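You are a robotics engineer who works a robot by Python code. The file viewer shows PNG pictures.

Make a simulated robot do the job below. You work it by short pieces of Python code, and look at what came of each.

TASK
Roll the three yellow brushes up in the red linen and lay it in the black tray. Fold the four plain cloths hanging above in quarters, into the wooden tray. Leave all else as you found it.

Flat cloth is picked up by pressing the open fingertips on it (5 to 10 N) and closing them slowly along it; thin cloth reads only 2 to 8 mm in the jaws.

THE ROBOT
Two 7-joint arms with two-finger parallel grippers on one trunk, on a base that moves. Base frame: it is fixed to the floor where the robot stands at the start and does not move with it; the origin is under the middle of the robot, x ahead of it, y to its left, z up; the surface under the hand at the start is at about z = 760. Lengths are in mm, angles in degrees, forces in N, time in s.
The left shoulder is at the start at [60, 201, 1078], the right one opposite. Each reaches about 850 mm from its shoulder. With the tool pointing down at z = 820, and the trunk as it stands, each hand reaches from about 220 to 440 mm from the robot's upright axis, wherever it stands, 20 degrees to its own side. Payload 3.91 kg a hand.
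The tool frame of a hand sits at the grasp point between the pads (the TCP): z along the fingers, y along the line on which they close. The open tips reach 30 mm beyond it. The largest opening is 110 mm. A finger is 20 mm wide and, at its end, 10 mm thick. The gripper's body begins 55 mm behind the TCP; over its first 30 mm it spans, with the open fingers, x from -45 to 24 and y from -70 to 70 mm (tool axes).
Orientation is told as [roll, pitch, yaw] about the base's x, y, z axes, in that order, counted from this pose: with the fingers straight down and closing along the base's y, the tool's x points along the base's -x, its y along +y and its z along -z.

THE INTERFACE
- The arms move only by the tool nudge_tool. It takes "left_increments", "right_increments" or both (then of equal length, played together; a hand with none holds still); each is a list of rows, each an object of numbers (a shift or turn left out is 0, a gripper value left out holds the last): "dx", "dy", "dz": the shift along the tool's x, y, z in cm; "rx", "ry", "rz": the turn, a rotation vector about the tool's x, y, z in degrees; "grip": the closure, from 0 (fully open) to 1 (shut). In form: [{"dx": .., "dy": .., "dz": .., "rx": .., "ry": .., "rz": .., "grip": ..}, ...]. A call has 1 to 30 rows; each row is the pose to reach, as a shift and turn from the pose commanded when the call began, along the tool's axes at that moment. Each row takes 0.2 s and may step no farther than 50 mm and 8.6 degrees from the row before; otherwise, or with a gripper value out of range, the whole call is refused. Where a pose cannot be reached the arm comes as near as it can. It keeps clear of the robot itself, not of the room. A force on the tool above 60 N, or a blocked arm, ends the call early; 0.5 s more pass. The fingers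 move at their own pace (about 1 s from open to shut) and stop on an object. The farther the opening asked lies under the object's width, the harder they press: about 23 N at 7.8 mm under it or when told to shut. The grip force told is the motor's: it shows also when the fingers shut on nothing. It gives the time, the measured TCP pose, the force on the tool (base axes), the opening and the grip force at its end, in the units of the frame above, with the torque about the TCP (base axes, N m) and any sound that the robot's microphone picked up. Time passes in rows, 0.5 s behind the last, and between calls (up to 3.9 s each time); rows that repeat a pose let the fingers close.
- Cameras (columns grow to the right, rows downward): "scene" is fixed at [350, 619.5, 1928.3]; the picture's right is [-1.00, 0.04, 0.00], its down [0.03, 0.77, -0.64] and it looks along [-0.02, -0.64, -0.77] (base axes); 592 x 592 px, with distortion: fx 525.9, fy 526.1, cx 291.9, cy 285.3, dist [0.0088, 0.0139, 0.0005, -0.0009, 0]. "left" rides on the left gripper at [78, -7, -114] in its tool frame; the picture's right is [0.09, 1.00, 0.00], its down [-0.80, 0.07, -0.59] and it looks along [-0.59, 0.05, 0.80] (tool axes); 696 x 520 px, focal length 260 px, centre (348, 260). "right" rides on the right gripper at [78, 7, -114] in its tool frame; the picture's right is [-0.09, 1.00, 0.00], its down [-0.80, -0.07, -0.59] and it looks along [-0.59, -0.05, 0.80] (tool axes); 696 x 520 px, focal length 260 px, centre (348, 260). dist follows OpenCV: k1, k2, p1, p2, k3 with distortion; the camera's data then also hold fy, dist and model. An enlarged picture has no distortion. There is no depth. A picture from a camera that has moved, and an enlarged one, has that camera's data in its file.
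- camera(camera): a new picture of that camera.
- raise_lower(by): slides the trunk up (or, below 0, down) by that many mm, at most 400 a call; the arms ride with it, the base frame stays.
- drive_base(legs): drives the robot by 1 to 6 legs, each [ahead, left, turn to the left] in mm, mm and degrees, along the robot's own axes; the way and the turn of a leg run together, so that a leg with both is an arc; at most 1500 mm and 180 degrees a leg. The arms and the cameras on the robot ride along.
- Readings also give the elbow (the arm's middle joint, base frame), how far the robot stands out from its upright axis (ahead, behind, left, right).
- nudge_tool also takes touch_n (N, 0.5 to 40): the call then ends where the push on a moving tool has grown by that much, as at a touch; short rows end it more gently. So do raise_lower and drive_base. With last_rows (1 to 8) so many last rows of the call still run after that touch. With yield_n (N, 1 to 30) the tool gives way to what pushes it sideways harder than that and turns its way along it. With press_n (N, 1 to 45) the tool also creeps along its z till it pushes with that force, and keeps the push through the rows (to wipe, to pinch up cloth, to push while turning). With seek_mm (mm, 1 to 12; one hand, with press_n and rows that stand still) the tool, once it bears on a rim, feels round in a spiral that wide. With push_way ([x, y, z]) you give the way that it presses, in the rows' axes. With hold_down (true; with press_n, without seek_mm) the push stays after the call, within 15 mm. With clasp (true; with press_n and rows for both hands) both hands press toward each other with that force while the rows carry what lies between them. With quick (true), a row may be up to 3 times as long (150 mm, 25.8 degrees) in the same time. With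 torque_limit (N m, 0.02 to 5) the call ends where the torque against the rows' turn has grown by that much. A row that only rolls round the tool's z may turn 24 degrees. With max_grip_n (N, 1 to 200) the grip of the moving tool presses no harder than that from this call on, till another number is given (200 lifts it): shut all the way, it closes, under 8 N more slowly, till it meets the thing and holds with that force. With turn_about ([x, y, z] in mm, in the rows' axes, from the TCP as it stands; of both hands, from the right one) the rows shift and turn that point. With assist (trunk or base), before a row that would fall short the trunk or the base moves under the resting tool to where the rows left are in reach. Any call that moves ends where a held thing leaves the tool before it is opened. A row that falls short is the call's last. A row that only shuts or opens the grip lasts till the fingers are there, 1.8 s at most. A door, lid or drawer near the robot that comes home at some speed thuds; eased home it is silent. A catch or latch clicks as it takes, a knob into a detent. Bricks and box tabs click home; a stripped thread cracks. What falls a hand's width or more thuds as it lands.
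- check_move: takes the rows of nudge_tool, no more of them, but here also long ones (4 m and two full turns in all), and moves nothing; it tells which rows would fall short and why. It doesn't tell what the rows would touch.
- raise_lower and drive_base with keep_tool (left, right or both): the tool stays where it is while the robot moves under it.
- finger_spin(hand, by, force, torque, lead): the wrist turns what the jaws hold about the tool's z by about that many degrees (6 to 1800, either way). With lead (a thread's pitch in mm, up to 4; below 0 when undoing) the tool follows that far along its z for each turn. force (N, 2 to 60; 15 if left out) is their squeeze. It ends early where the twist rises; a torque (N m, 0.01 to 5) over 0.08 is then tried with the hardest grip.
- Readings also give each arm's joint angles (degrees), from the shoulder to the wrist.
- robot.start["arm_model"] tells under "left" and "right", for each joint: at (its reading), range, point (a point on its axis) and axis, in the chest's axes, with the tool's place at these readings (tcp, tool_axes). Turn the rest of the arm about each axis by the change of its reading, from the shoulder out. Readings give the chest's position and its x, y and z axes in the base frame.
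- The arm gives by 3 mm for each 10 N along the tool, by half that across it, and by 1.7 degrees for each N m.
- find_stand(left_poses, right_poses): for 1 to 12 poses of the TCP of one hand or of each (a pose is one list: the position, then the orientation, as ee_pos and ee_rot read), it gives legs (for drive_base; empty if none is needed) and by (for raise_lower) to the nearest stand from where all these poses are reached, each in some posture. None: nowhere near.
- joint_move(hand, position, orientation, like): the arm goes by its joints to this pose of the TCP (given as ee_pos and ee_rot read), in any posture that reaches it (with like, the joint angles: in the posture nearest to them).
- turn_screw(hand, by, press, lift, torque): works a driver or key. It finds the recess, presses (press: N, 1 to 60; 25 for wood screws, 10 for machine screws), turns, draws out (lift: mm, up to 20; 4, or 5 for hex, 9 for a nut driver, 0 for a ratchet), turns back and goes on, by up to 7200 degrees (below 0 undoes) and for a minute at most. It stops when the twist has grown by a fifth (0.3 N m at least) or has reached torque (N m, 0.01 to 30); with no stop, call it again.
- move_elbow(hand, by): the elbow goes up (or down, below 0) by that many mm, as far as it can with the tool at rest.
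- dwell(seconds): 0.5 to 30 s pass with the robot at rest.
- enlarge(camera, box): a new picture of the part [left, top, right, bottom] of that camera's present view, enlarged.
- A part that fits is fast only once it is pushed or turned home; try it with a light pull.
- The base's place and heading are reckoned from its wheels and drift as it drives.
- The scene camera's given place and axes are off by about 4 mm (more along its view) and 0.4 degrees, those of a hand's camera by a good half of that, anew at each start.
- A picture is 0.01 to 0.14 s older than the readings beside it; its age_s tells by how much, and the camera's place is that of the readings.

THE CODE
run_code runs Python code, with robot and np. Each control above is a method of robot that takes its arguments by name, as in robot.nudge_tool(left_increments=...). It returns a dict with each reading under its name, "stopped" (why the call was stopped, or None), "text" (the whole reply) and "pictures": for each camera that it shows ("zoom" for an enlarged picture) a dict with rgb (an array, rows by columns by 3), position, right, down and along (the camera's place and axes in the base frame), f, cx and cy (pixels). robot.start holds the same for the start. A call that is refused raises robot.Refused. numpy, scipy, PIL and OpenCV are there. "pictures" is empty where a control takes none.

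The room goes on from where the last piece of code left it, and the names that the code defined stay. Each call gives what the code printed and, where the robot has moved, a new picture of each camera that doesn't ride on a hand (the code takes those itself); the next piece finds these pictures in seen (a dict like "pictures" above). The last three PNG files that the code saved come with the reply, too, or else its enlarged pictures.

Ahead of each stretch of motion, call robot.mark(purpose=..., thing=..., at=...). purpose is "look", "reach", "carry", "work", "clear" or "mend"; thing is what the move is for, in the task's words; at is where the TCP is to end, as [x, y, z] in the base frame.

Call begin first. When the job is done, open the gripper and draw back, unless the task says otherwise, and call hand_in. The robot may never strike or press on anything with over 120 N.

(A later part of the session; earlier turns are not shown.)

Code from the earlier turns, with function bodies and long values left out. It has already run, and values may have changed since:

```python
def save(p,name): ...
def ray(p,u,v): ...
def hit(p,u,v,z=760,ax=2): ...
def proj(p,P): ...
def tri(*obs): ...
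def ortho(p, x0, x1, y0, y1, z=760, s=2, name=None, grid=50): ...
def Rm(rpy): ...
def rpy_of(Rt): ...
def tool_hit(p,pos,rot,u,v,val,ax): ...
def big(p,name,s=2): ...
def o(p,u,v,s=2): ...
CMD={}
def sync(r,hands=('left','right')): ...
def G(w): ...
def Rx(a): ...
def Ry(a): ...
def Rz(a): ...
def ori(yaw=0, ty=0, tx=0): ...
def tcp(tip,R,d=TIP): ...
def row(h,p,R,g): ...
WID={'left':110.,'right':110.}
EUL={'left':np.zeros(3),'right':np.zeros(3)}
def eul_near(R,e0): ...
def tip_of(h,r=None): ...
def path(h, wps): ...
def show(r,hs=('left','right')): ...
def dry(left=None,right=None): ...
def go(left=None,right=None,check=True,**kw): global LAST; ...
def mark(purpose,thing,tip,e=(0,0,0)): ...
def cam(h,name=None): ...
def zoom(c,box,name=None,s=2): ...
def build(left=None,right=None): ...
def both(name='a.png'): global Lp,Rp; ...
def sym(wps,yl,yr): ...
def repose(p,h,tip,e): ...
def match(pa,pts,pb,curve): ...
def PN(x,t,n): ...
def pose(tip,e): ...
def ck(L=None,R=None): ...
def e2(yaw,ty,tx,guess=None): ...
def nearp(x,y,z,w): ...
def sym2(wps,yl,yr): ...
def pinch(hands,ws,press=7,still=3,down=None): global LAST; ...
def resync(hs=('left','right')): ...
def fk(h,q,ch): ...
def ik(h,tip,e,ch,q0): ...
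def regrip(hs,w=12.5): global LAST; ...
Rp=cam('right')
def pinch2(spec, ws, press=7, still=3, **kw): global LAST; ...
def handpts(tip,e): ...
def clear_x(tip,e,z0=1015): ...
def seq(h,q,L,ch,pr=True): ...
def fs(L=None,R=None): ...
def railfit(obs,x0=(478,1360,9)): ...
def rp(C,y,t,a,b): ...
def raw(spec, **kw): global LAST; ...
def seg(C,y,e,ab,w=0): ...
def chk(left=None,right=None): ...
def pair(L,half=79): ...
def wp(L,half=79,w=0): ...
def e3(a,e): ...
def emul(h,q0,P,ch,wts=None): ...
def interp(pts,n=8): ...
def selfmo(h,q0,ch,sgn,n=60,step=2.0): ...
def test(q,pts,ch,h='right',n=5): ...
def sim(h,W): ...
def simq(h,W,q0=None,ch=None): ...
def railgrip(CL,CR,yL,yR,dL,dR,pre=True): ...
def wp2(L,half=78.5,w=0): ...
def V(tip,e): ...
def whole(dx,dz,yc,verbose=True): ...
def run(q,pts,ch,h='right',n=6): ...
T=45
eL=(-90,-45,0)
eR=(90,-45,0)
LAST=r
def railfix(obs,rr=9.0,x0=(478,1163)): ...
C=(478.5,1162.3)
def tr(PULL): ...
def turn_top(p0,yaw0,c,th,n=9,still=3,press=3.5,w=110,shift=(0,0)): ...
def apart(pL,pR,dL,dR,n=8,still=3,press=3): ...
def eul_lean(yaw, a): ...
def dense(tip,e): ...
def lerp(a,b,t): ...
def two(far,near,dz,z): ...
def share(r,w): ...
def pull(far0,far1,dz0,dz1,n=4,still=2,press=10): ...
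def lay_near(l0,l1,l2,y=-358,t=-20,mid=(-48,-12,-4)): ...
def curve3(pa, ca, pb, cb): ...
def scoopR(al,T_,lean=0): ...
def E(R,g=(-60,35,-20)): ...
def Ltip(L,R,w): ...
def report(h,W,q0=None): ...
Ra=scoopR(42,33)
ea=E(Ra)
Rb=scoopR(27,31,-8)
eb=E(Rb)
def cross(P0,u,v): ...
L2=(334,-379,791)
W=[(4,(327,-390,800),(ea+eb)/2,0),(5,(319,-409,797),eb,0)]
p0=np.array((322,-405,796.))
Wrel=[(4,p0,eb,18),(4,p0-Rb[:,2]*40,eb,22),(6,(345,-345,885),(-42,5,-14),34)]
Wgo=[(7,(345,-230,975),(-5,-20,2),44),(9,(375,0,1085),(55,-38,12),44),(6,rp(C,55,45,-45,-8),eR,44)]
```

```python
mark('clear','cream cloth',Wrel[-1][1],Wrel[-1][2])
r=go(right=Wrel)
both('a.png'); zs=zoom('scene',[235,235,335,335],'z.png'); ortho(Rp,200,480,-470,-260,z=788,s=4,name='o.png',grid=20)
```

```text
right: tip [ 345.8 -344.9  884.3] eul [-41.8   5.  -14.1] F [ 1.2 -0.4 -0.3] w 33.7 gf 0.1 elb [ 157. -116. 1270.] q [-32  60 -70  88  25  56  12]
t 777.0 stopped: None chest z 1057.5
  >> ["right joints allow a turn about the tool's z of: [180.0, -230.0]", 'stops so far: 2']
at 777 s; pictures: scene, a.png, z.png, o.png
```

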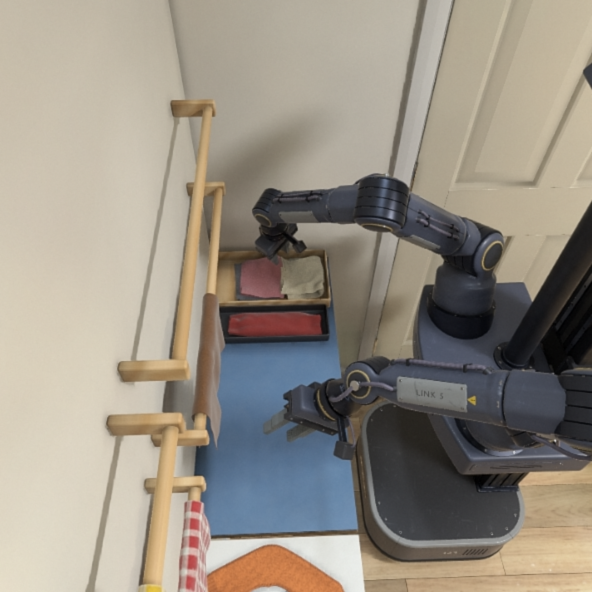

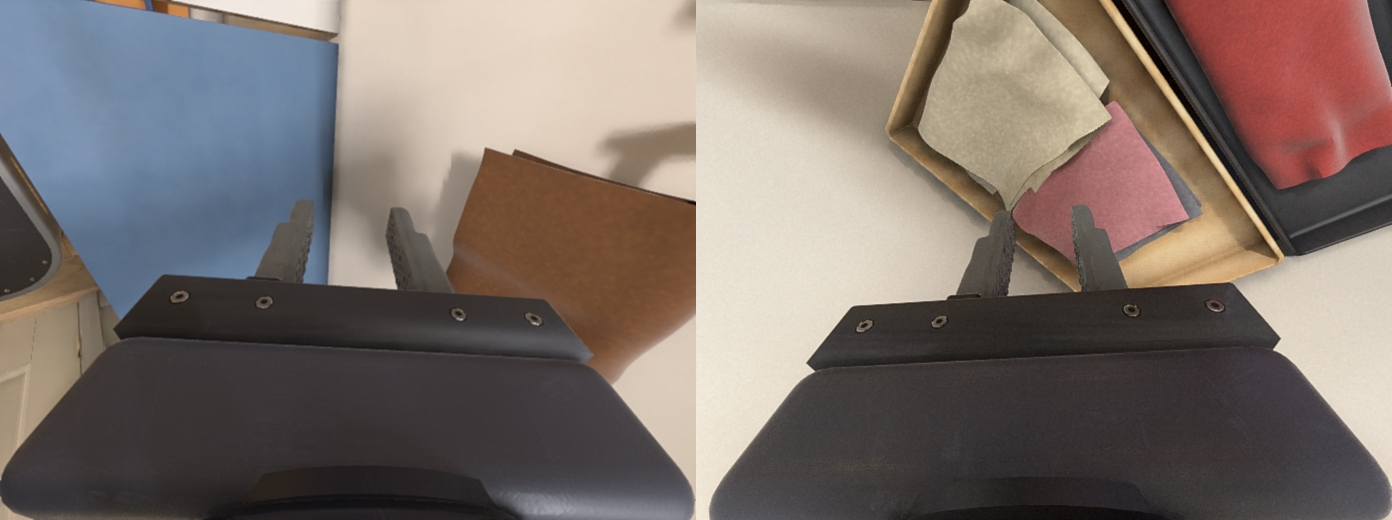

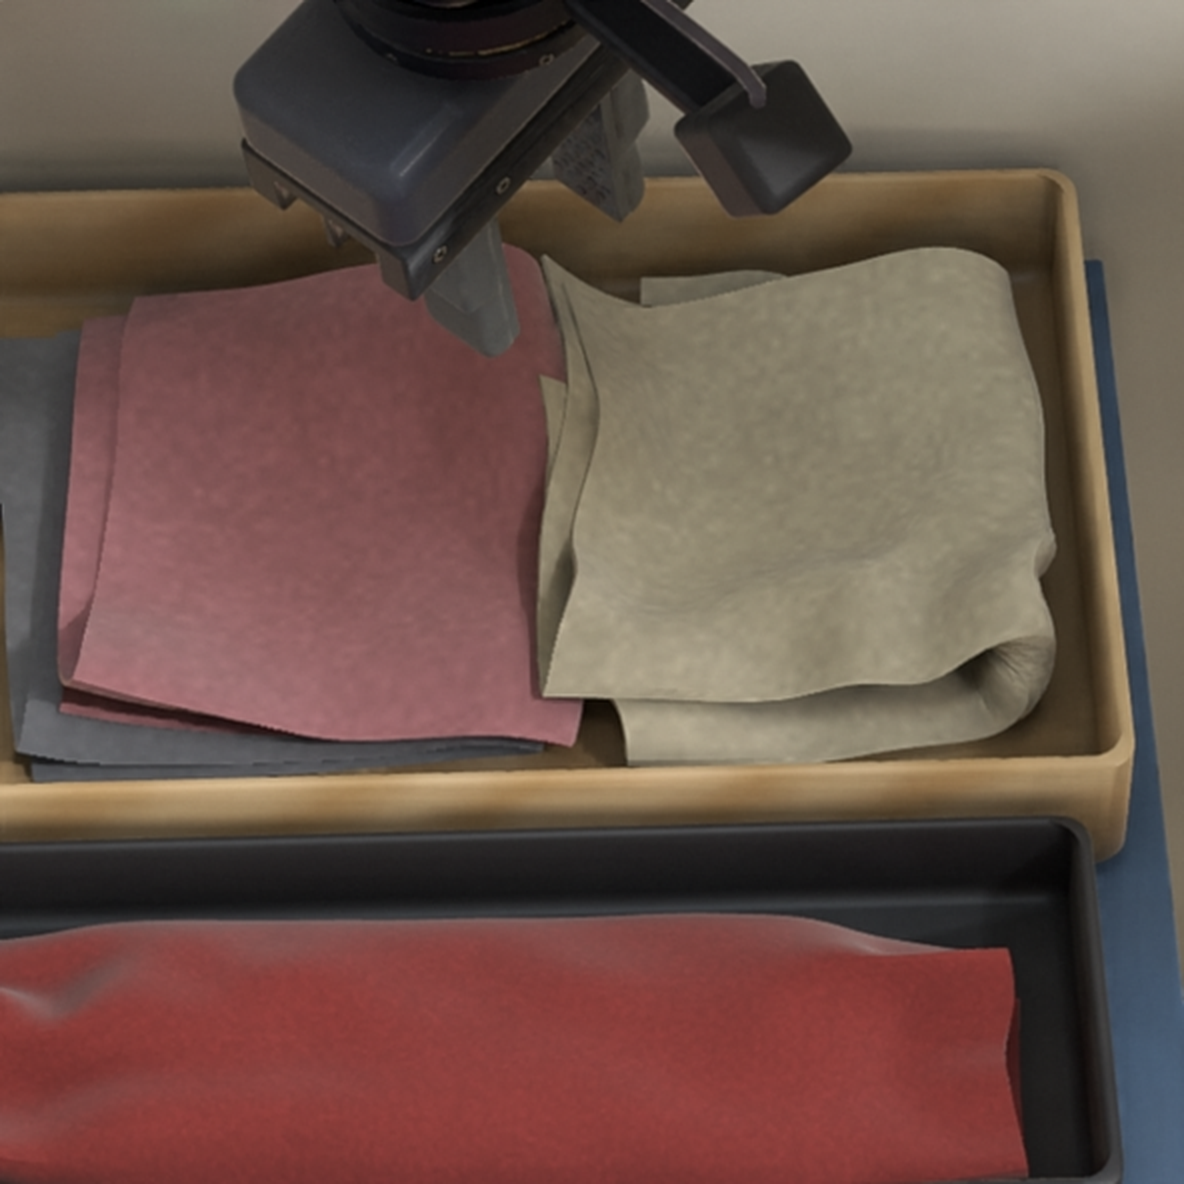

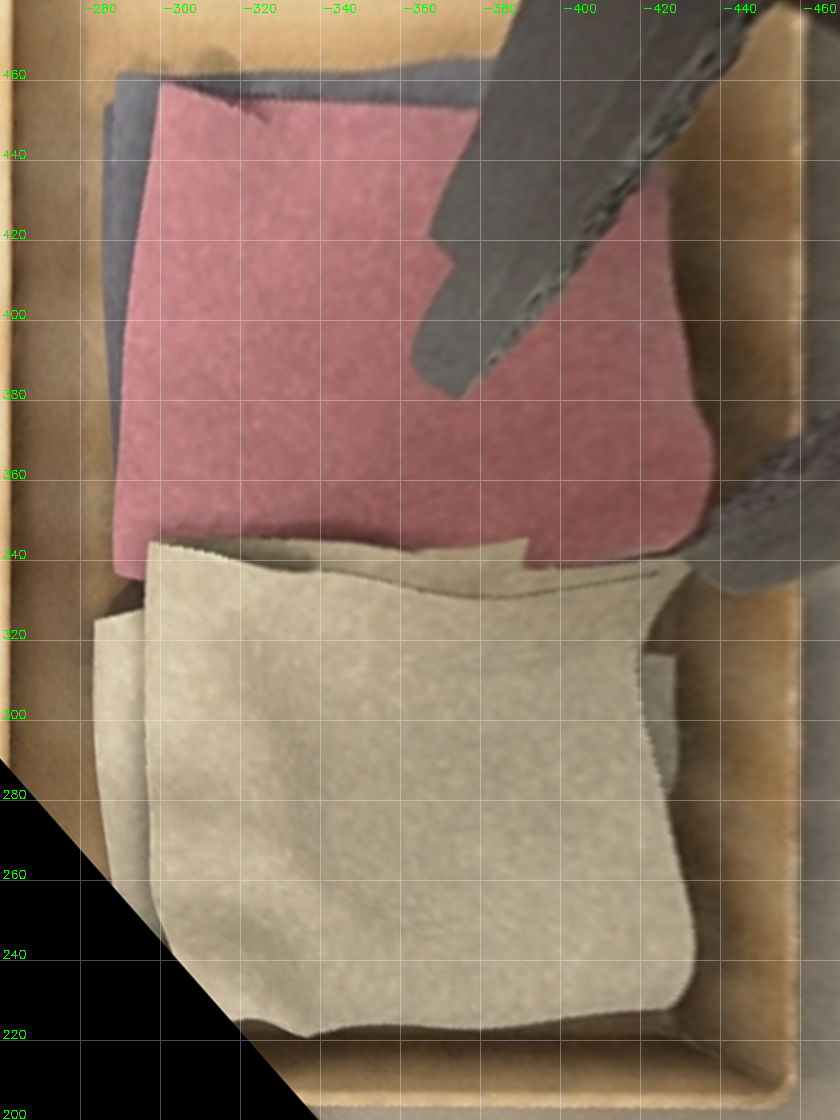

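```python
zb=zoom('scene',[130,280,300,450],'z.png')
```

```text
at 777 s; pictures: z.png
```

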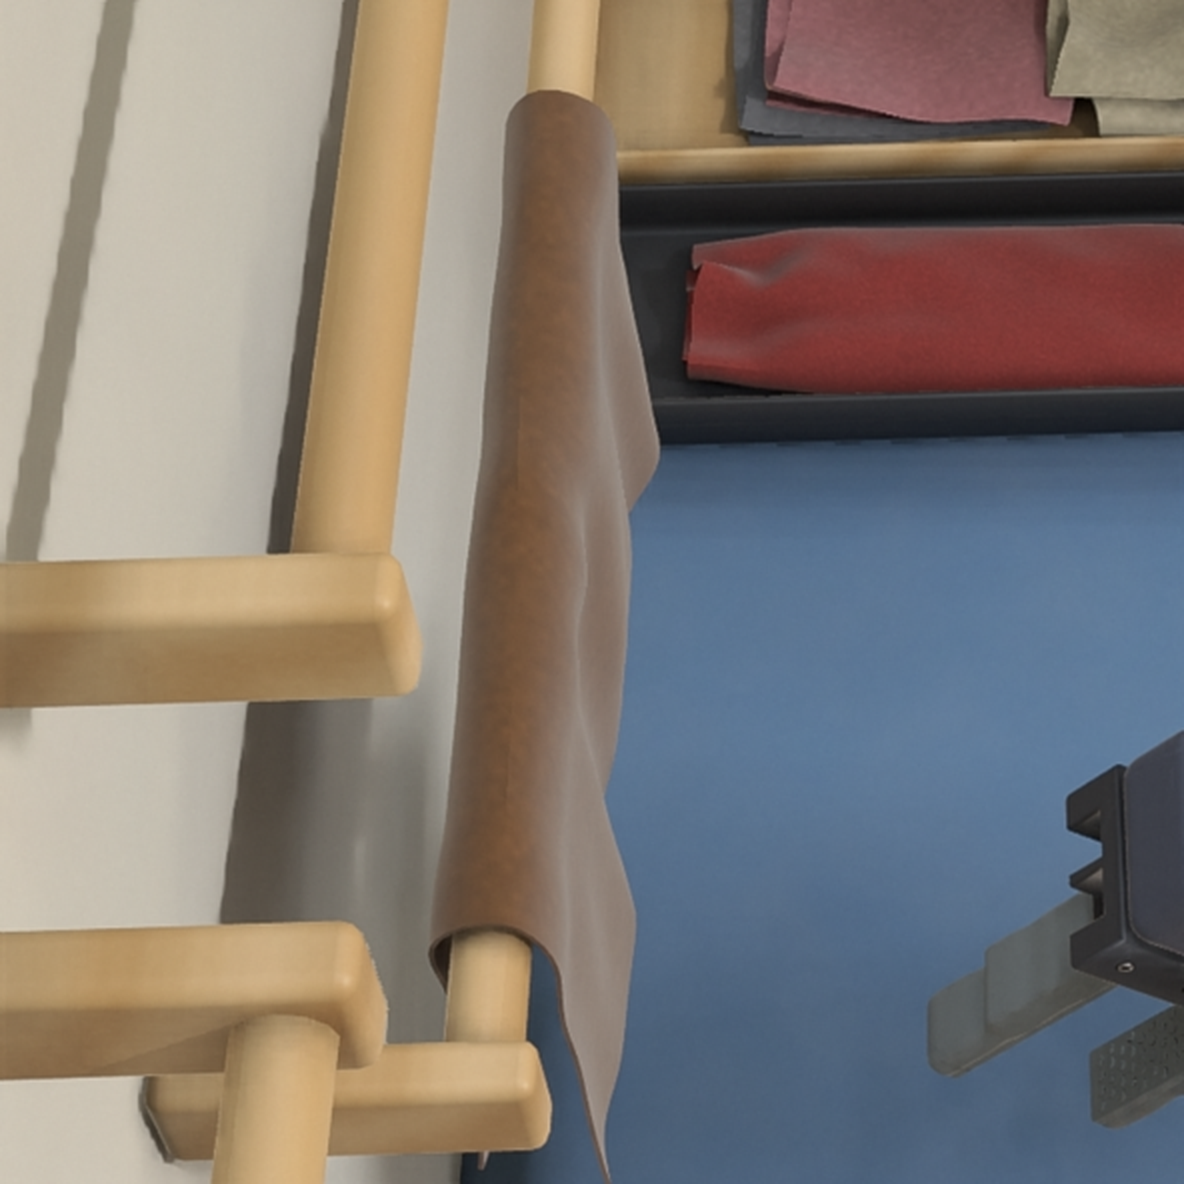

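```python
for nm,(u,v) in dict(R=(560,91),L=(490,928)).items():
    print(nm,hit(zb,u/2,v/2,1173).round(1),hit(zb,u/2,v/2,1170).round(1))
for u,v in [(505,130),(616,140),(482,420),(463,650),(428,948),(555,965),(450,990),(530,990),(528,60),(600,60)]:
    print((u,v),hit(zb,u/2,v/2,1162).round(1))
yc=134
def seqsim(h,Ws):
    q=np.array(LAST[h+'_joint angles']); sav=(list(CMD[h]),EUL[h].copy(),WID[h])
    for W in Ws:
        P=path(h,W); a=emul(h,q,P,np.array(LAST['chest position'])); q=a[-1][0]; E_=np.array([x[1] for x in a]); Q=np.array([x[0] for x in a])
        print(h,'end',P[-1].round().astype(int),'elb',E_[-1].round().astype(int),'y %d..%d'%(E_[:,1].min(),E_[:,1].max()),'q',q.round().astype(int),'dqmax',np.abs(np.diff(Q,axis=0)).max().round(), 'clearx',max([clear_x(v[:3],v[3:6]) or 0 for v in P]))
        v=P[-1]; R=ori(*v[3:6]); CMD[h]=[tcp(v[:3],R),R,G(v[6])]; EUL[h]=v[3:6].copy(); WID[h]=v[6]
    CMD[h],EUL[h],WID[h]=sav
rz=C[1]
PULL=[(3,447,yc,rz+28,44,41),(7,342,yc,rz+24,38,30),(6,350,yc*.9,1085,35,24),(6,395,yc*.4,980,36,28),(5,428,0,930,38,38)]
LAY=[(3,462,0,897,42,42),(4,428,0,874,40,40),(4,385,0,834,39,39),(4,345,0,792,40,40),(3,327,0,774,40,40)]
for mid in ([(7,(345,-230,975),(-5,-20,2),44),(9,(375,0,1085),(55,-38,12),44)],
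            [(7,(335,-260,965),(-5,-22,8),44),(9,(370,-30,1085),(55,-38,25),44)],
            [(7,(320,-290,965),(-10,-25,12),44),(9,(360,-60,1085),(50,-38,30),44)],
            [(7,(345,-200,975),(-5,-15,-5),44),(9,(375,20,1085),(55,-30,0),44)]):
    W=mid+[(7,rp(C,yc-78.5,45,-45,-8),eR,44)]
    seqsim('right',[W,[(5,rp(C,yc-78.5,45,-13,0),eR,0)],wp2(PULL)['right'],wp2(LAY)['right']]); print()
WL=[(10,(385,214,1090),(-90,-43,0),44),(10,rp(C,yc+78.5,45,-45,-8),eL,44)]
seqsim('left',[WL,[(5,rp(C,yc+78.5,45,-13,0),eL,0)],wp2(PULL)['left'],wp2(LAY)['left']])
```

```text
R [ 477.1    5.5 1173. ] [ 477.7    3.  1170. ]
L [ 478.  245. 1173.] [ 478.5  243.5 1170. ]
(505, 130) [ 492.8    9.4 1162. ]
(616, 140) [ 463.1   13.8 1162. ]
(482, 420) [ 492.   101.7 1162. ]
(463, 650) [ 491.6  167.4 1162. ]
(428, 948) [ 493.5  243.9 1162. ]
(555, 965) [ 464.6  249.1 1162. ]
(450, 990) [ 487.7  254.3 1162. ]
(530, 990) [ 469.8  254.9 1162. ]
(528, 60) [ 488.3  -14.6 1162. ]
(600, 60) [ 468.9  -13.8 1162. ]
right end [ 441   56 1188   90  -45    0   44] elb [  -8  -76 1360] y -179..-75 q [-69  45 -50  69  -8  49 -56] dqmax 6.0 clearx 431
right end [ 469   56 1171   90  -45    0    0] elb [  17  -68 1348] y -74..-67 q [-64  48 -48  65  -7  48 -58] dqmax 1.0 clearx 459
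right end [428 -78 930  90 -38   0   0] elb [  65  -94 1337] y -106..-70 q [-52  48 -44 104  -3   7 -67] dqmax 6.0 clearx 456
right end [327 -78 774  90 -40   0   0] elb [ 103   -1 1248] y -88..-1 q [-53  71 -38 123   8 -29 -60] dqmax 3.0 clearx 452

right end [ 441   56 1188   90  -45    0   44] elb [  -7  -77 1360] y -245..-77 q [-69  45 -49  69  -9  49 -56] dqmax 7.0 clearx 430
right end [ 469   56 1171   90  -45    0    0] elb [  17  -69 1349] y -75..-69 q [-64  48 -47  65  -7  48 -57] dqmax 1.0 clearx 459
right end [428 -78 930  90 -38   0   0] elb [  65  -94 1337] y -108..-71 q [-52  48 -44 104  -4   7 -66] dqmax 6.0 clearx 456
right end [327 -78 774  90 -40   0   0] elb [ 102    0 1247] y -88..0 q [-53  71 -39 123   7 -29 -59] dqmax 3.0 clearx 452

right end [ 441   56 1188   90  -45    0   44] elb [  -5  -82 1361] y -282..-81 q [-68  44 -47  69 -11  49 -55] dqmax 8.0 clearx 430
right end [ 469   56 1171   90  -45    0    0] elb [  19  -73 1350] y -80..-73 q [-63  47 -46  65 -10  48 -56] dqmax 1.0 clearx 459
right end [428 -78 930  90 -38   0   0] elb [  65  -96 1338] y -112..-75 q [-51  48 -43 104  -6   7 -64] dqmax 6.0 clearx 456
right end [327 -78 774  90 -40   0   0] elb [  99    6 1244] y -89..5 q [-54  72 -40 123   6 -29 -57] dqmax 3.0 clearx 452

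right end [ 441   55 1188   90  -45    0   44] elb [  -8  -76 1360] y -117..-75 q [-70  45 -50  69  -8  49 -56] dqmax 5.0 clearx 432
right end [ 469   56 1171   90  -45    0    0] elb [  16  -67 1348] y -74..-67 q [-65  48 -48  65  -7  48 -58] dqmax 1.0 clearx 459
right end [428 -78 930  90 -38   0   0] elb [  65  -94 1337] y -106..-70 q [-52  48 -44 104  -3   7 -67] dqmax 6.0 clearx 456
right end [327 -78 774  90 -40   0   0] elb [ 103   -2 1248] y -87..-1 q [-52  71 -38 123   8 -30 -60] dqmax 3.0 clearx 452

left end [ 441  212 1188  -90  -45    0   44] elb [  -5  350 1349] y 342..349 q [ 25  16  50  87 -54  52 -56] dqmax 3.0 clearx 430
left end [ 469  212 1171  -90  -45    0    0] elb [  25  353 1336] y 350..353 q [ 23  22  48  84 -58  51 -55] dqmax 1.0 clearx 459
left end [428  78 930 -90 -38   0   0] elb [ 144  307 1276] y 306..352 q [  6  44  35 105 -97  47  -3] dqmax 7.0 clearx 454
left end [327  78 774 -90 -40   0   0] elb [ 211  295 1176] y 294..303 q [   9   65   27  123 -140   62   38] dqmax 5.0 clearx 452
at 777 s; pictures: none, as the robot has not moved
```

```python
zb2=zoom('scene',[185,400,245,460],'z.png'); zl=zoom('left',[430,120,696,400],'z2.png')
```

```text
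at 777 s; pictures: z.png, z2.png
```

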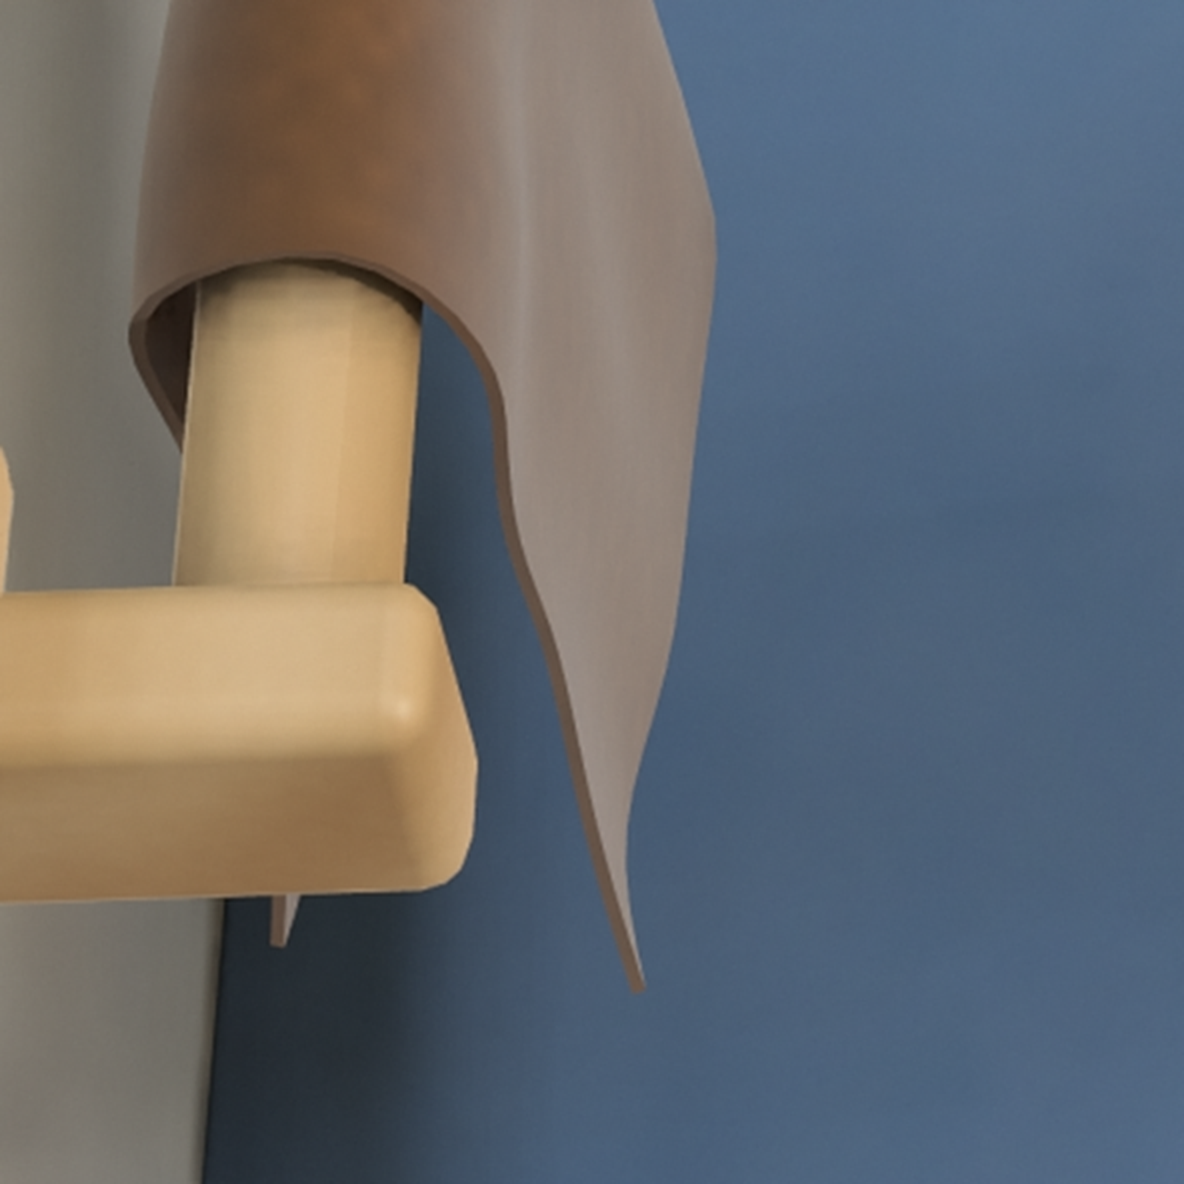

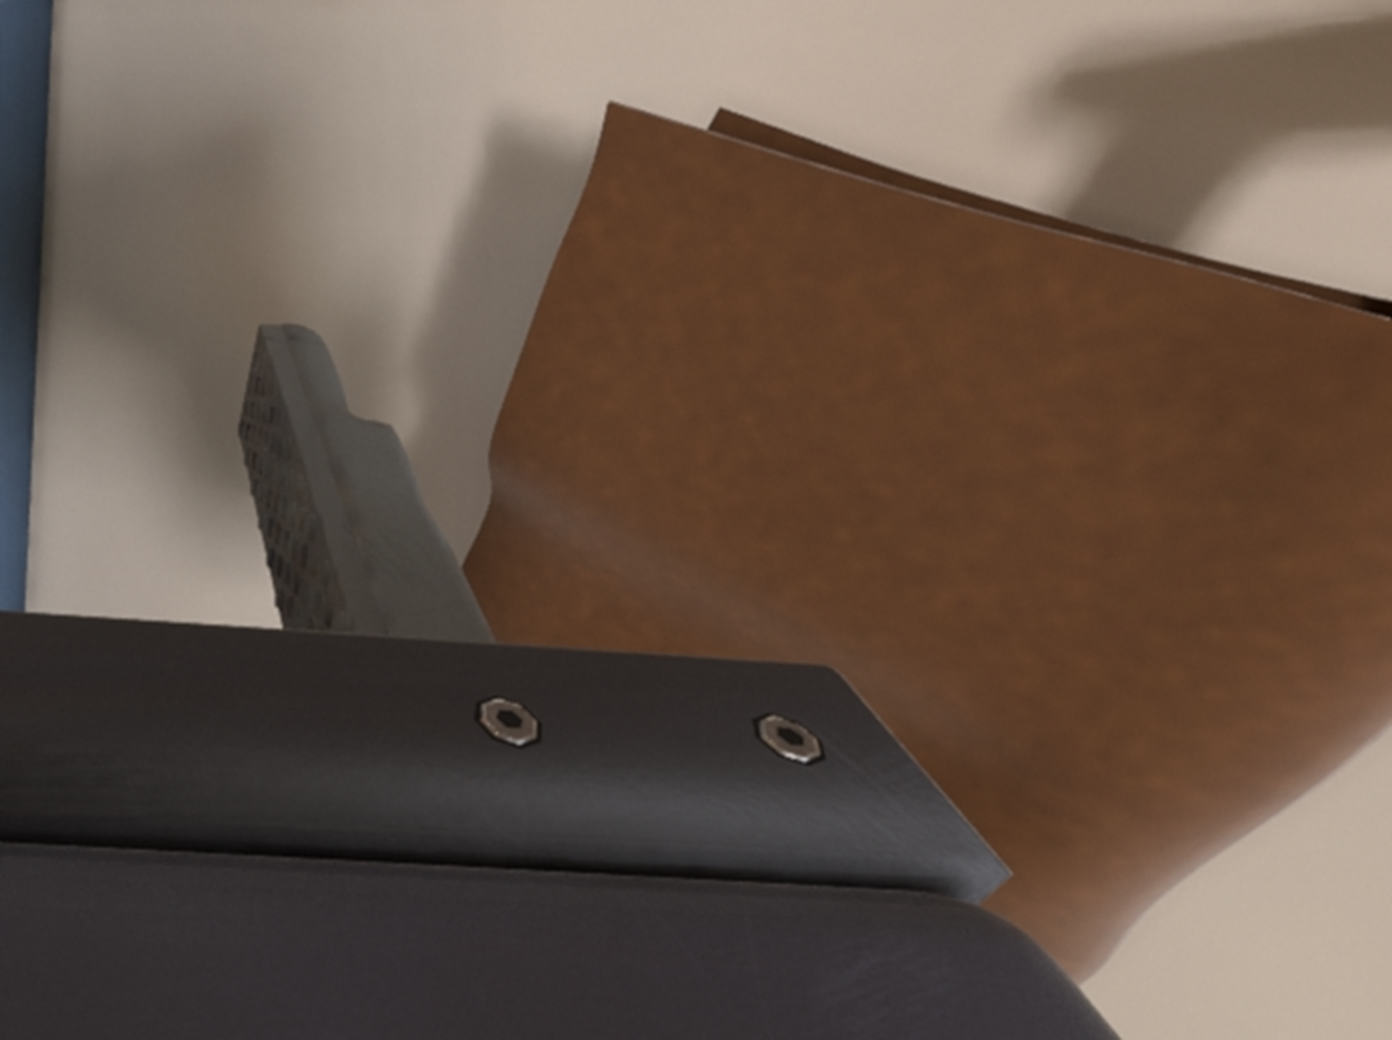

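```python
print('front L',tri(o(zb2,638,990),o(zl,611,102)))
print('rear L',tri(o(zb2,278,945),o(zl,722,108)))
yc=125
WR=[(7,(320,-290,965),(-10,-25,12),44),(9,(360,-70,1085),(50,-38,28),44),(8,rp(C,yc-78.5,45,-45,-8),eR,44)]
WL=[(12,(378,210,1085),(-90,-42,0),44),(12,rp(C,yc+78.5,45,-45,-8),eL,44)]
report('right',WR)
```

```text
front L (array([ 465.6,  252.7, 1041.8]), [2.0, 2.0])
rear L (array([ 496.2,  251.1, 1050.6]), [2.0, 2.0])
[ 341 -343  892  -40    2  -11   35] elb [ 144 -129 1289] wr [ 348 -298 1122] q [-32  55 -69  92  26  52   7] hand ymin -407 xmax 424
[ 336 -339  901  -36   -3   -8   37] elb [ 125 -148 1312] wr [ 325 -308 1134] q [-33  49 -67  96  26  48   1] hand ymin -409 xmax 409
[ 332 -332  913  -32   -8   -3   38] elb [ 100 -172 1335] wr [ 299 -318 1145] q [-33  42 -65 100  27  44  -7] hand ymin -409 xmax 394
[ 327 -323  925  -27  -13    1   40] elb [  71 -199 1354] wr [ 274 -327 1154] q [-33  35 -63 105  28  40 -14] hand ymin -408 xmax 378
[ 324 -313  939  -21  -18    5   41] elb [  43 -225 1367] wr [ 251 -333 1161] q [-32  28 -60 108  29  37 -21] hand ymin -408 xmax 366
[ 321 -302  952  -16  -22    9   43] elb [  17 -247 1375] wr [ 233 -336 1167] q [-32  22 -58 111  30  34 -28] hand ymin -404 xmax 356
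[ 320 -290  965  -10  -25   12   44] elb [  -3 -261 1379] wr [ 221 -334 1173] q [-32  18 -56 113  30  33 -33] hand ymin -399 xmax 349
[ 321 -275  978   -4  -27   14   44] elb [ -18 -270 1381] wr [ 214 -327 1180] q [-33  15 -54 115  30  32 -36] hand ymin -391 xmax 345
[ 323 -254  990    2  -29   17   44] elb [ -31 -276 1382] wr [ 209 -314 1187] q [-35  13 -52 116  29  30 -39] hand ymin -376 xmax 343
[ 326 -230 1004    9  -31   19   44] elb [ -42 -280 1383] wr [ 207 -297 1195] q [-38  11 -51 117  28  28 -41] hand ymin -355 xmax 345
[ 331 -202 1017   16  -32   22   44] elb [ -48 -282 1383] wr [ 206 -275 1202] q [-41  10 -49 117  27  26 -42] hand ymin -337 xmax 348
[ 336 -173 1031   23  -33   24   44] elb [ -51 -281 1384] wr [ 206 -252 1210] q [-44   9 -47 118  25  24 -43] hand ymin -317 xmax 351
[ 341 -143 1045   30  -35   25   44] elb [ -52 -277 1385] wr [ 208 -227 1219] q [-47  10 -45 117  23  22 -43] hand ymin -296 xmax 354
[ 347 -116 1058   37  -36   27   44] elb [ -50 -270 1386] wr [ 210 -202 1228] q [-50  11 -44 116  21  21 -43] hand ymin -274 xmax 361
[ 354  -91 1072   44  -37   28   44] elb [ -48 -261 1388] wr [ 213 -178 1238] q [-54  12 -43 114  18  20 -42] hand ymin -253 xmax 367
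[ 360  -70 1085   50  -38   28   44] elb [ -47 -250 1389] wr [ 215 -157 1248] q [-57  14 -44 112  14  20 -41] hand ymin -233 xmax 372
[ 368  -51 1099   56  -39   27   44] elb [ -46 -235 1391] wr [ 220 -134 1262] q [-62  17 -45 109  10  20 -40] hand ymin -211 xmax 378
[ 378  -32 1114   62  -40   24   44] elb [ -44 -211 1392] wr [ 226 -106 1278] q [-66  20 -48 105   4  23 -39] hand ymin -183 xmax 386
[ 390  -14 1130   68  -41   20   44] elb [ -41 -185 1392] wr [ 235  -75 1296] q [-69  25 -49  99   0  27 -39] hand ymin -159 xmax 395
[ 403    3 1146   74  -42   16   44] elb [ -36 -158 1388] wr [ 244  -44 1313] q [-70  29 -49  92  -4  32 -41] hand ymin -137 xmax 404
[ 415   19 1160   80  -43   11   44] elb [ -29 -134 1383] wr [ 254  -14 1328] q [-70  34 -49  86  -7  37 -45] hand ymin -113 xmax 412
[ 426   32 1173   84  -44    6   44] elb [ -20 -114 1376] wr [ 263   13 1341] q [-70  37 -48  79 -10  42 -48] hand ymin -90 xmax 420
[ 435   41 1183   88  -45    3   44] elb [ -12  -99 1370] wr [ 270   34 1349] q [-69  40 -47  74 -11  46 -52] hand ymin -71 xmax 426
[ 441   46 1188   90  -45    0   44] elb [  -6  -90 1365] wr [ 275   46 1355] q [-68  42 -47  70 -13  49 -55] hand ymin -58 xmax 430
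at 777 s; pictures: none, as the robot has not moved
```

```python
yc=127
WR=[(7,(320,-285,965),(-10,-25,12),44),(9,(360,-70,1085),(50,-38,26),44),(8,rp(C,yc-78.5,45,-45,-8),eR,44)]
WL=[(12,(378,210,1085),(-90,-42,0),44),(12,rp(C,yc+78.5,45,-45,-8),eL,44)]
mark('reach','brown cloth',WR[-1][1],eR)
r=go(left=WL,right=WR)
both('a.png')
```

```text
left: tip [ 440.2  202.4 1185.3] eul [-90.1 -44.9   0.6] F [ 0.1  0.  -0.1] w 43.5 gf 0.1 elb [  -4.  345. 1350.] q [ 22  16  48  88 -55  52 -54]
right: tip [ 440.8   47.9 1188.2] eul [ 90.  -45.2  -0. ] F [ 1.1 -0.1  0.2] w 43.5 gf 0.0 elb [  -8.  -92. 1365.] q [-68  42 -46  70 -14  49 -54]
t 783.5 stopped: None chest z 1057.0
  >> ["left joints allow a turn about the tool's z of: [120.0, -230.0]", "right joints allow a turn about the tool's z of: [260.0, -130.0]", 'stops so far: 2']
at 784 s; pictures: scene, a.png
```

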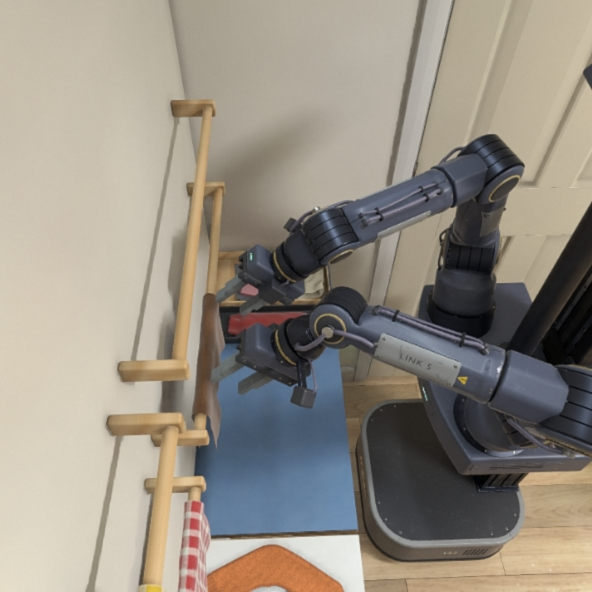

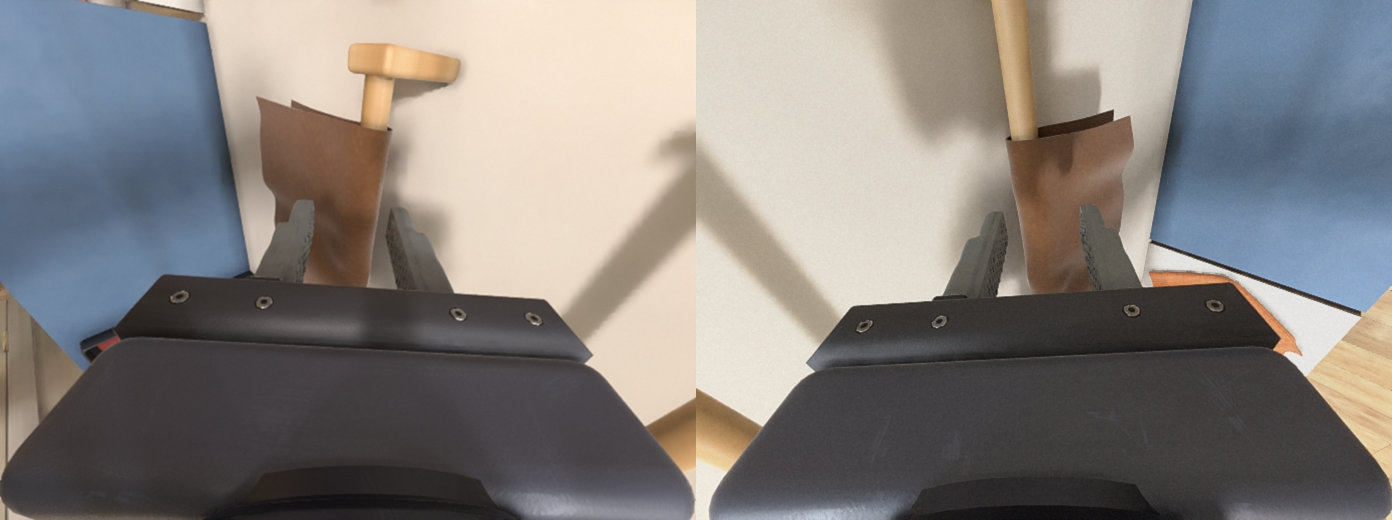

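```python
zl=zoom('left',[240,40,460,205],'z.png'); zr=zoom('right',[250,40,470,205],'z2.png'); zb3=zoom('scene',[185,285,245,365],'z3.png')
```

```text
at 784 s; pictures: z.png, z2.png, z3.png
```

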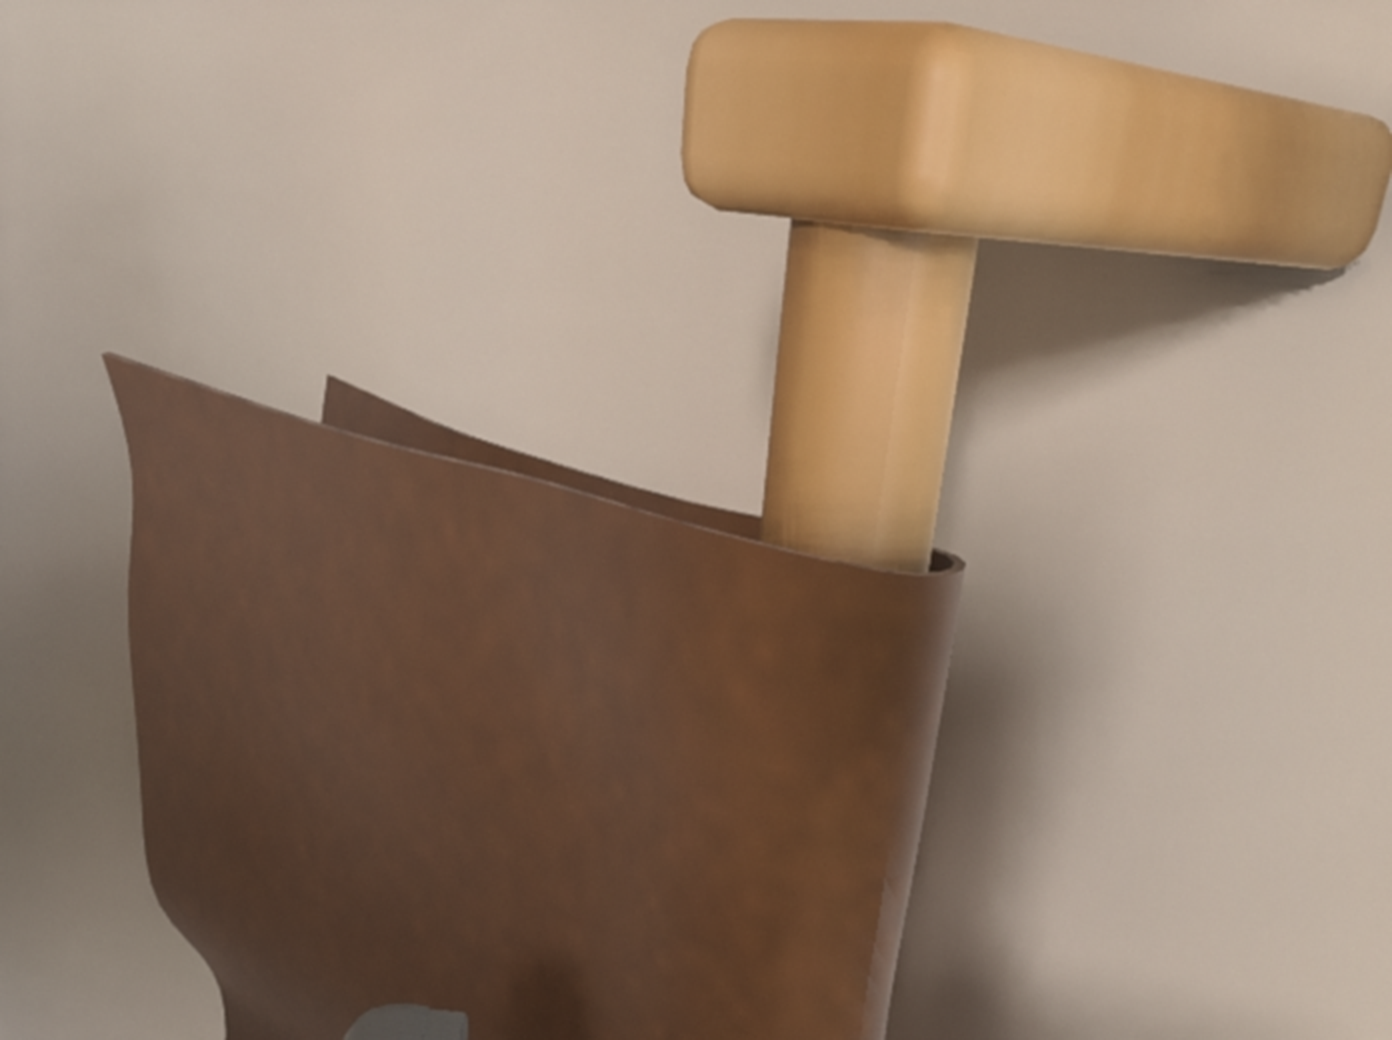

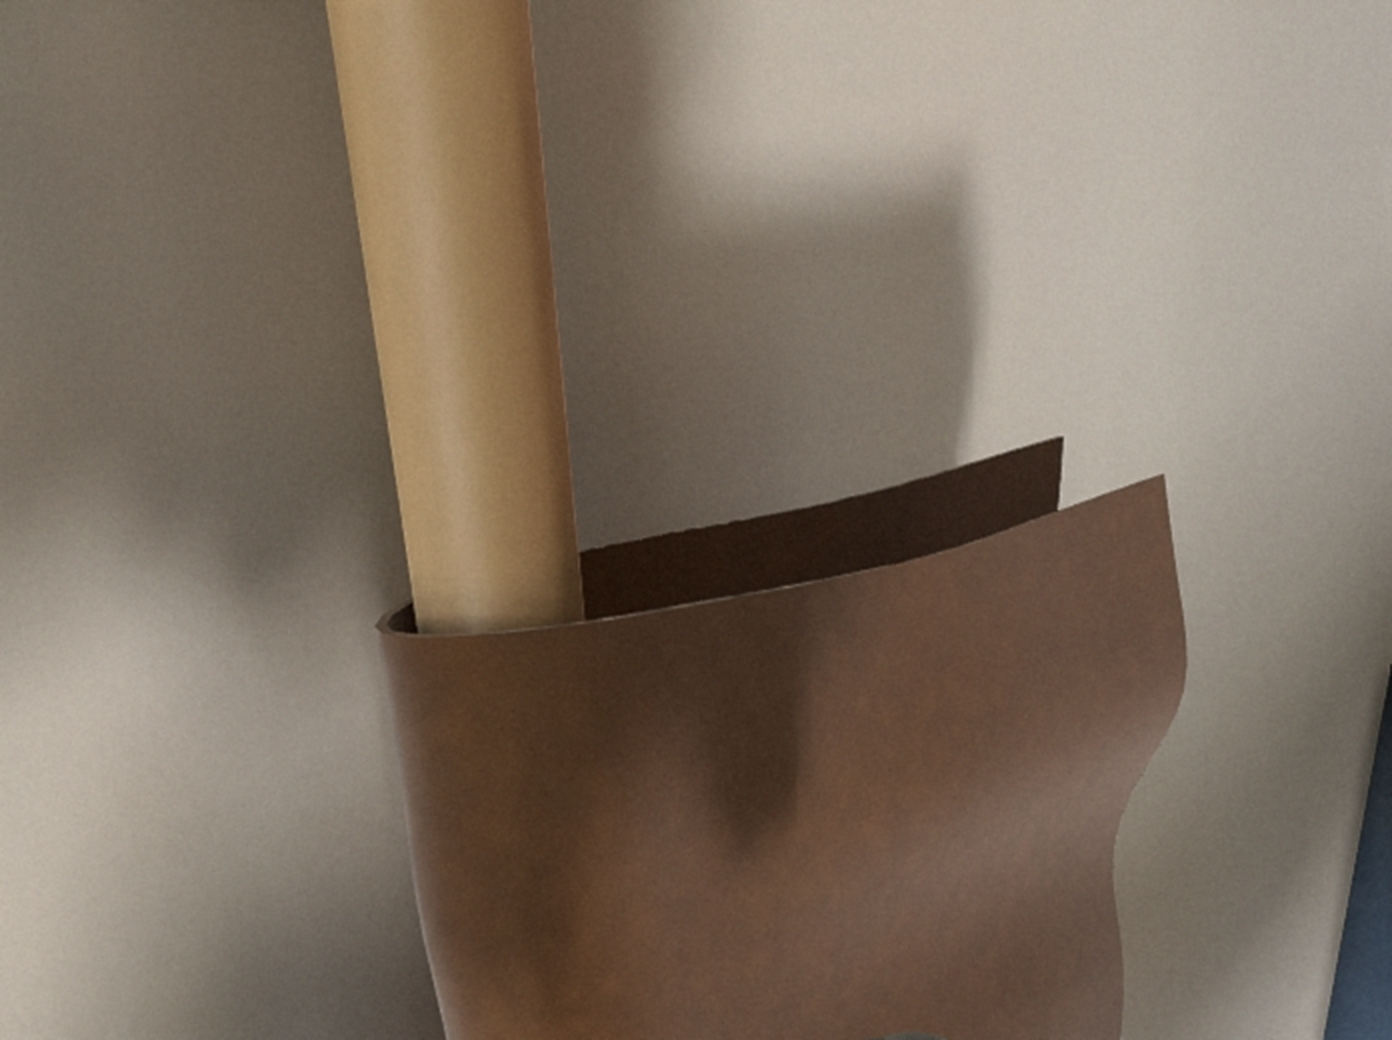

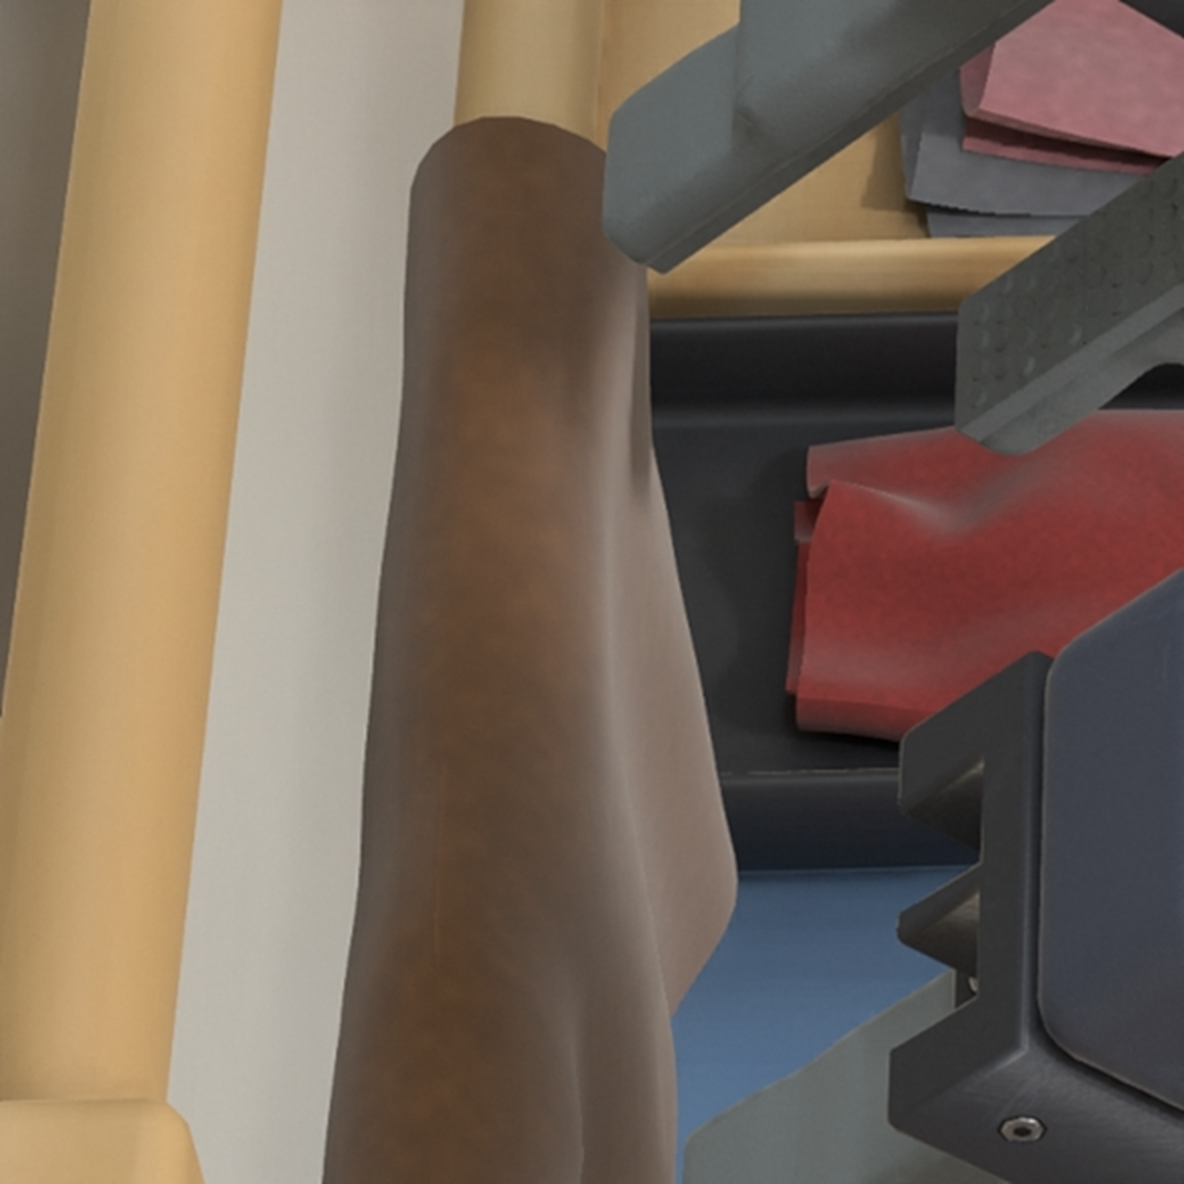

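```python
fl=railfit([o(zl,790,225),o(zl,763,520),o(zl,977,245),o(zl,932,550),o(zb,450,990),o(zb,530,990)],x0=(478,1162,9)); print('left',fl)
fr=railfit([o(zr,327,5),o(zr,412,590),o(zr,529,5),o(zr,582,590),o(zb,528,60),o(zb,600,60)],x0=(478,1162,9)); print('right',fr)
print('L end',hit(zl,900/2,573/2,1172).round(1),' R end',hit(zr,450/2,635/2,1172).round(1))
for x in (460,466,472): print('R front',x,hit(zr,1164/2,475/2,x,0).round(1))
for x in (484,490,496): print('R rear',x,hit(zr,1063/2,437/2,x,0).round(1))
print('L front',hit(zl,104/2,353/2,465.6,0).round(1),'L rear',hit(zl,329/2,376/2,496,0).round(1))
print(LAST['left_ee_pos'],CMD['left'][0],LAST['right_ee_pos'],CMD['right'][0])
```

```text
left (array([ 478.2, 1165.1,    8.7]), array([ 0. , -0.1, -0.1,  0. ,  0. ,  0. ]))
right (array([ 478.4, 1163.1,    9. ]), array([-0.4, -0.1, -0.2, -0.4,  0.5,  0.6]))
L end [ 478.9  249.4 1172. ]  R end [ 476.2    6.2 1172. ]
R front 460 [ 460.     8.4 1062.7]
R front 466 [ 466.    10.2 1052.2]
R front 472 [ 472.    12.  1041.6]
R rear 484 [ 484.     6.3 1049.7]
R rear 490 [ 490.     7.7 1040.4]
R rear 496 [ 496.     9.2 1031. ]
L front [ 465.6  254.7 1041.5] L rear [ 496.   253.  1050.5]
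[419.0, 202.2, 1206.5] [ 419.8  205.5 1209.7] [419.5, 47.9, 1209.3] [ 419.8   48.5 1209.7]
at 784 s; pictures: none, as the robot has not moved
```

```python
def proj(p,P,s=2):
    d=np.array(P,float)-np.array(p['position']); z_=d@np.array(p['along']); return np.array([p['cx']+p['f']*(d@np.array(p['right']))/z_, p['cy']+p['f']*(d@np.array(p['down']))/z_])*s
for x in (452,456,460,466,472): 
    P=hit(zr,1164/2,475/2,x,0); print(P.round(1),proj(zb3,P).round())
sil=[(650,440),(680,590),(710,730),(728,830),(737,880),(730,920),(700,965),(675,1012)]
for q in [(1175,560),(1186,660),(1178,705),(1165,730),(1150,755),(1125,810),(1114,870)]:
    print(q,[ (hit(zr,q[0]/2,q[1]/2,z_).round().tolist(),proj(zb3,hit(zr,q[0]/2,q[1]/2,z_)).round().tolist()) for z_ in (1040,1050,1060)])
zb4=zoom('scene',[210,320,240,360],'z3.png')
```

```text
[ 452.     5.9 1076.8] [800. 568.]
[ 456.     7.1 1069.7] [774. 606.]
[ 460.     8.4 1062.7] [749. 645.]
[ 466.    10.2 1052.2] [712. 702.]
[ 472.    12.  1041.6] [675. 758.]
(1175, 560) [([470.0, 23.0, 1040.0], [688.0, 833.0]), ([464.0, 21.0, 1050.0], [723.0, 777.0]), ([459.0, 19.0, 1060.0], [758.0, 721.0])]
(1186, 660) [([466.0, 37.0, 1040.0], [710.0, 916.0]), ([461.0, 34.0, 1050.0], [743.0, 857.0]), ([455.0, 31.0, 1060.0], [778.0, 797.0])]
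(1178, 705) [([467.0, 43.0, 1040.0], [703.0, 958.0]), ([461.0, 40.0, 1050.0], [738.0, 897.0]), ([456.0, 37.0, 1060.0], [772.0, 835.0])]
(1165, 730) [([469.0, 47.0, 1040.0], [689.0, 983.0]), ([463.0, 44.0, 1050.0], [724.0, 921.0]), ([458.0, 41.0, 1060.0], [759.0, 858.0])]
(1150, 755) [([471.0, 52.0, 1040.0], [671.0, 1009.0]), ([465.0, 48.0, 1050.0], [707.0, 946.0]), ([460.0, 45.0, 1060.0], [743.0, 882.0])]
(1125, 810) [([474.0, 61.0, 1040.0], [642.0, 1069.0]), ([468.0, 57.0, 1050.0], [679.0, 1003.0]), ([463.0, 53.0, 1060.0], [716.0, 937.0])]
(1114, 870) [([475.0, 71.0, 1040.0], [630.0, 1135.0]), ([469.0, 67.0, 1050.0], [668.0, 1066.0]), ([464.0, 63.0, 1060.0], [705.0, 997.0])]
at 784 s; pictures: z3.png
```

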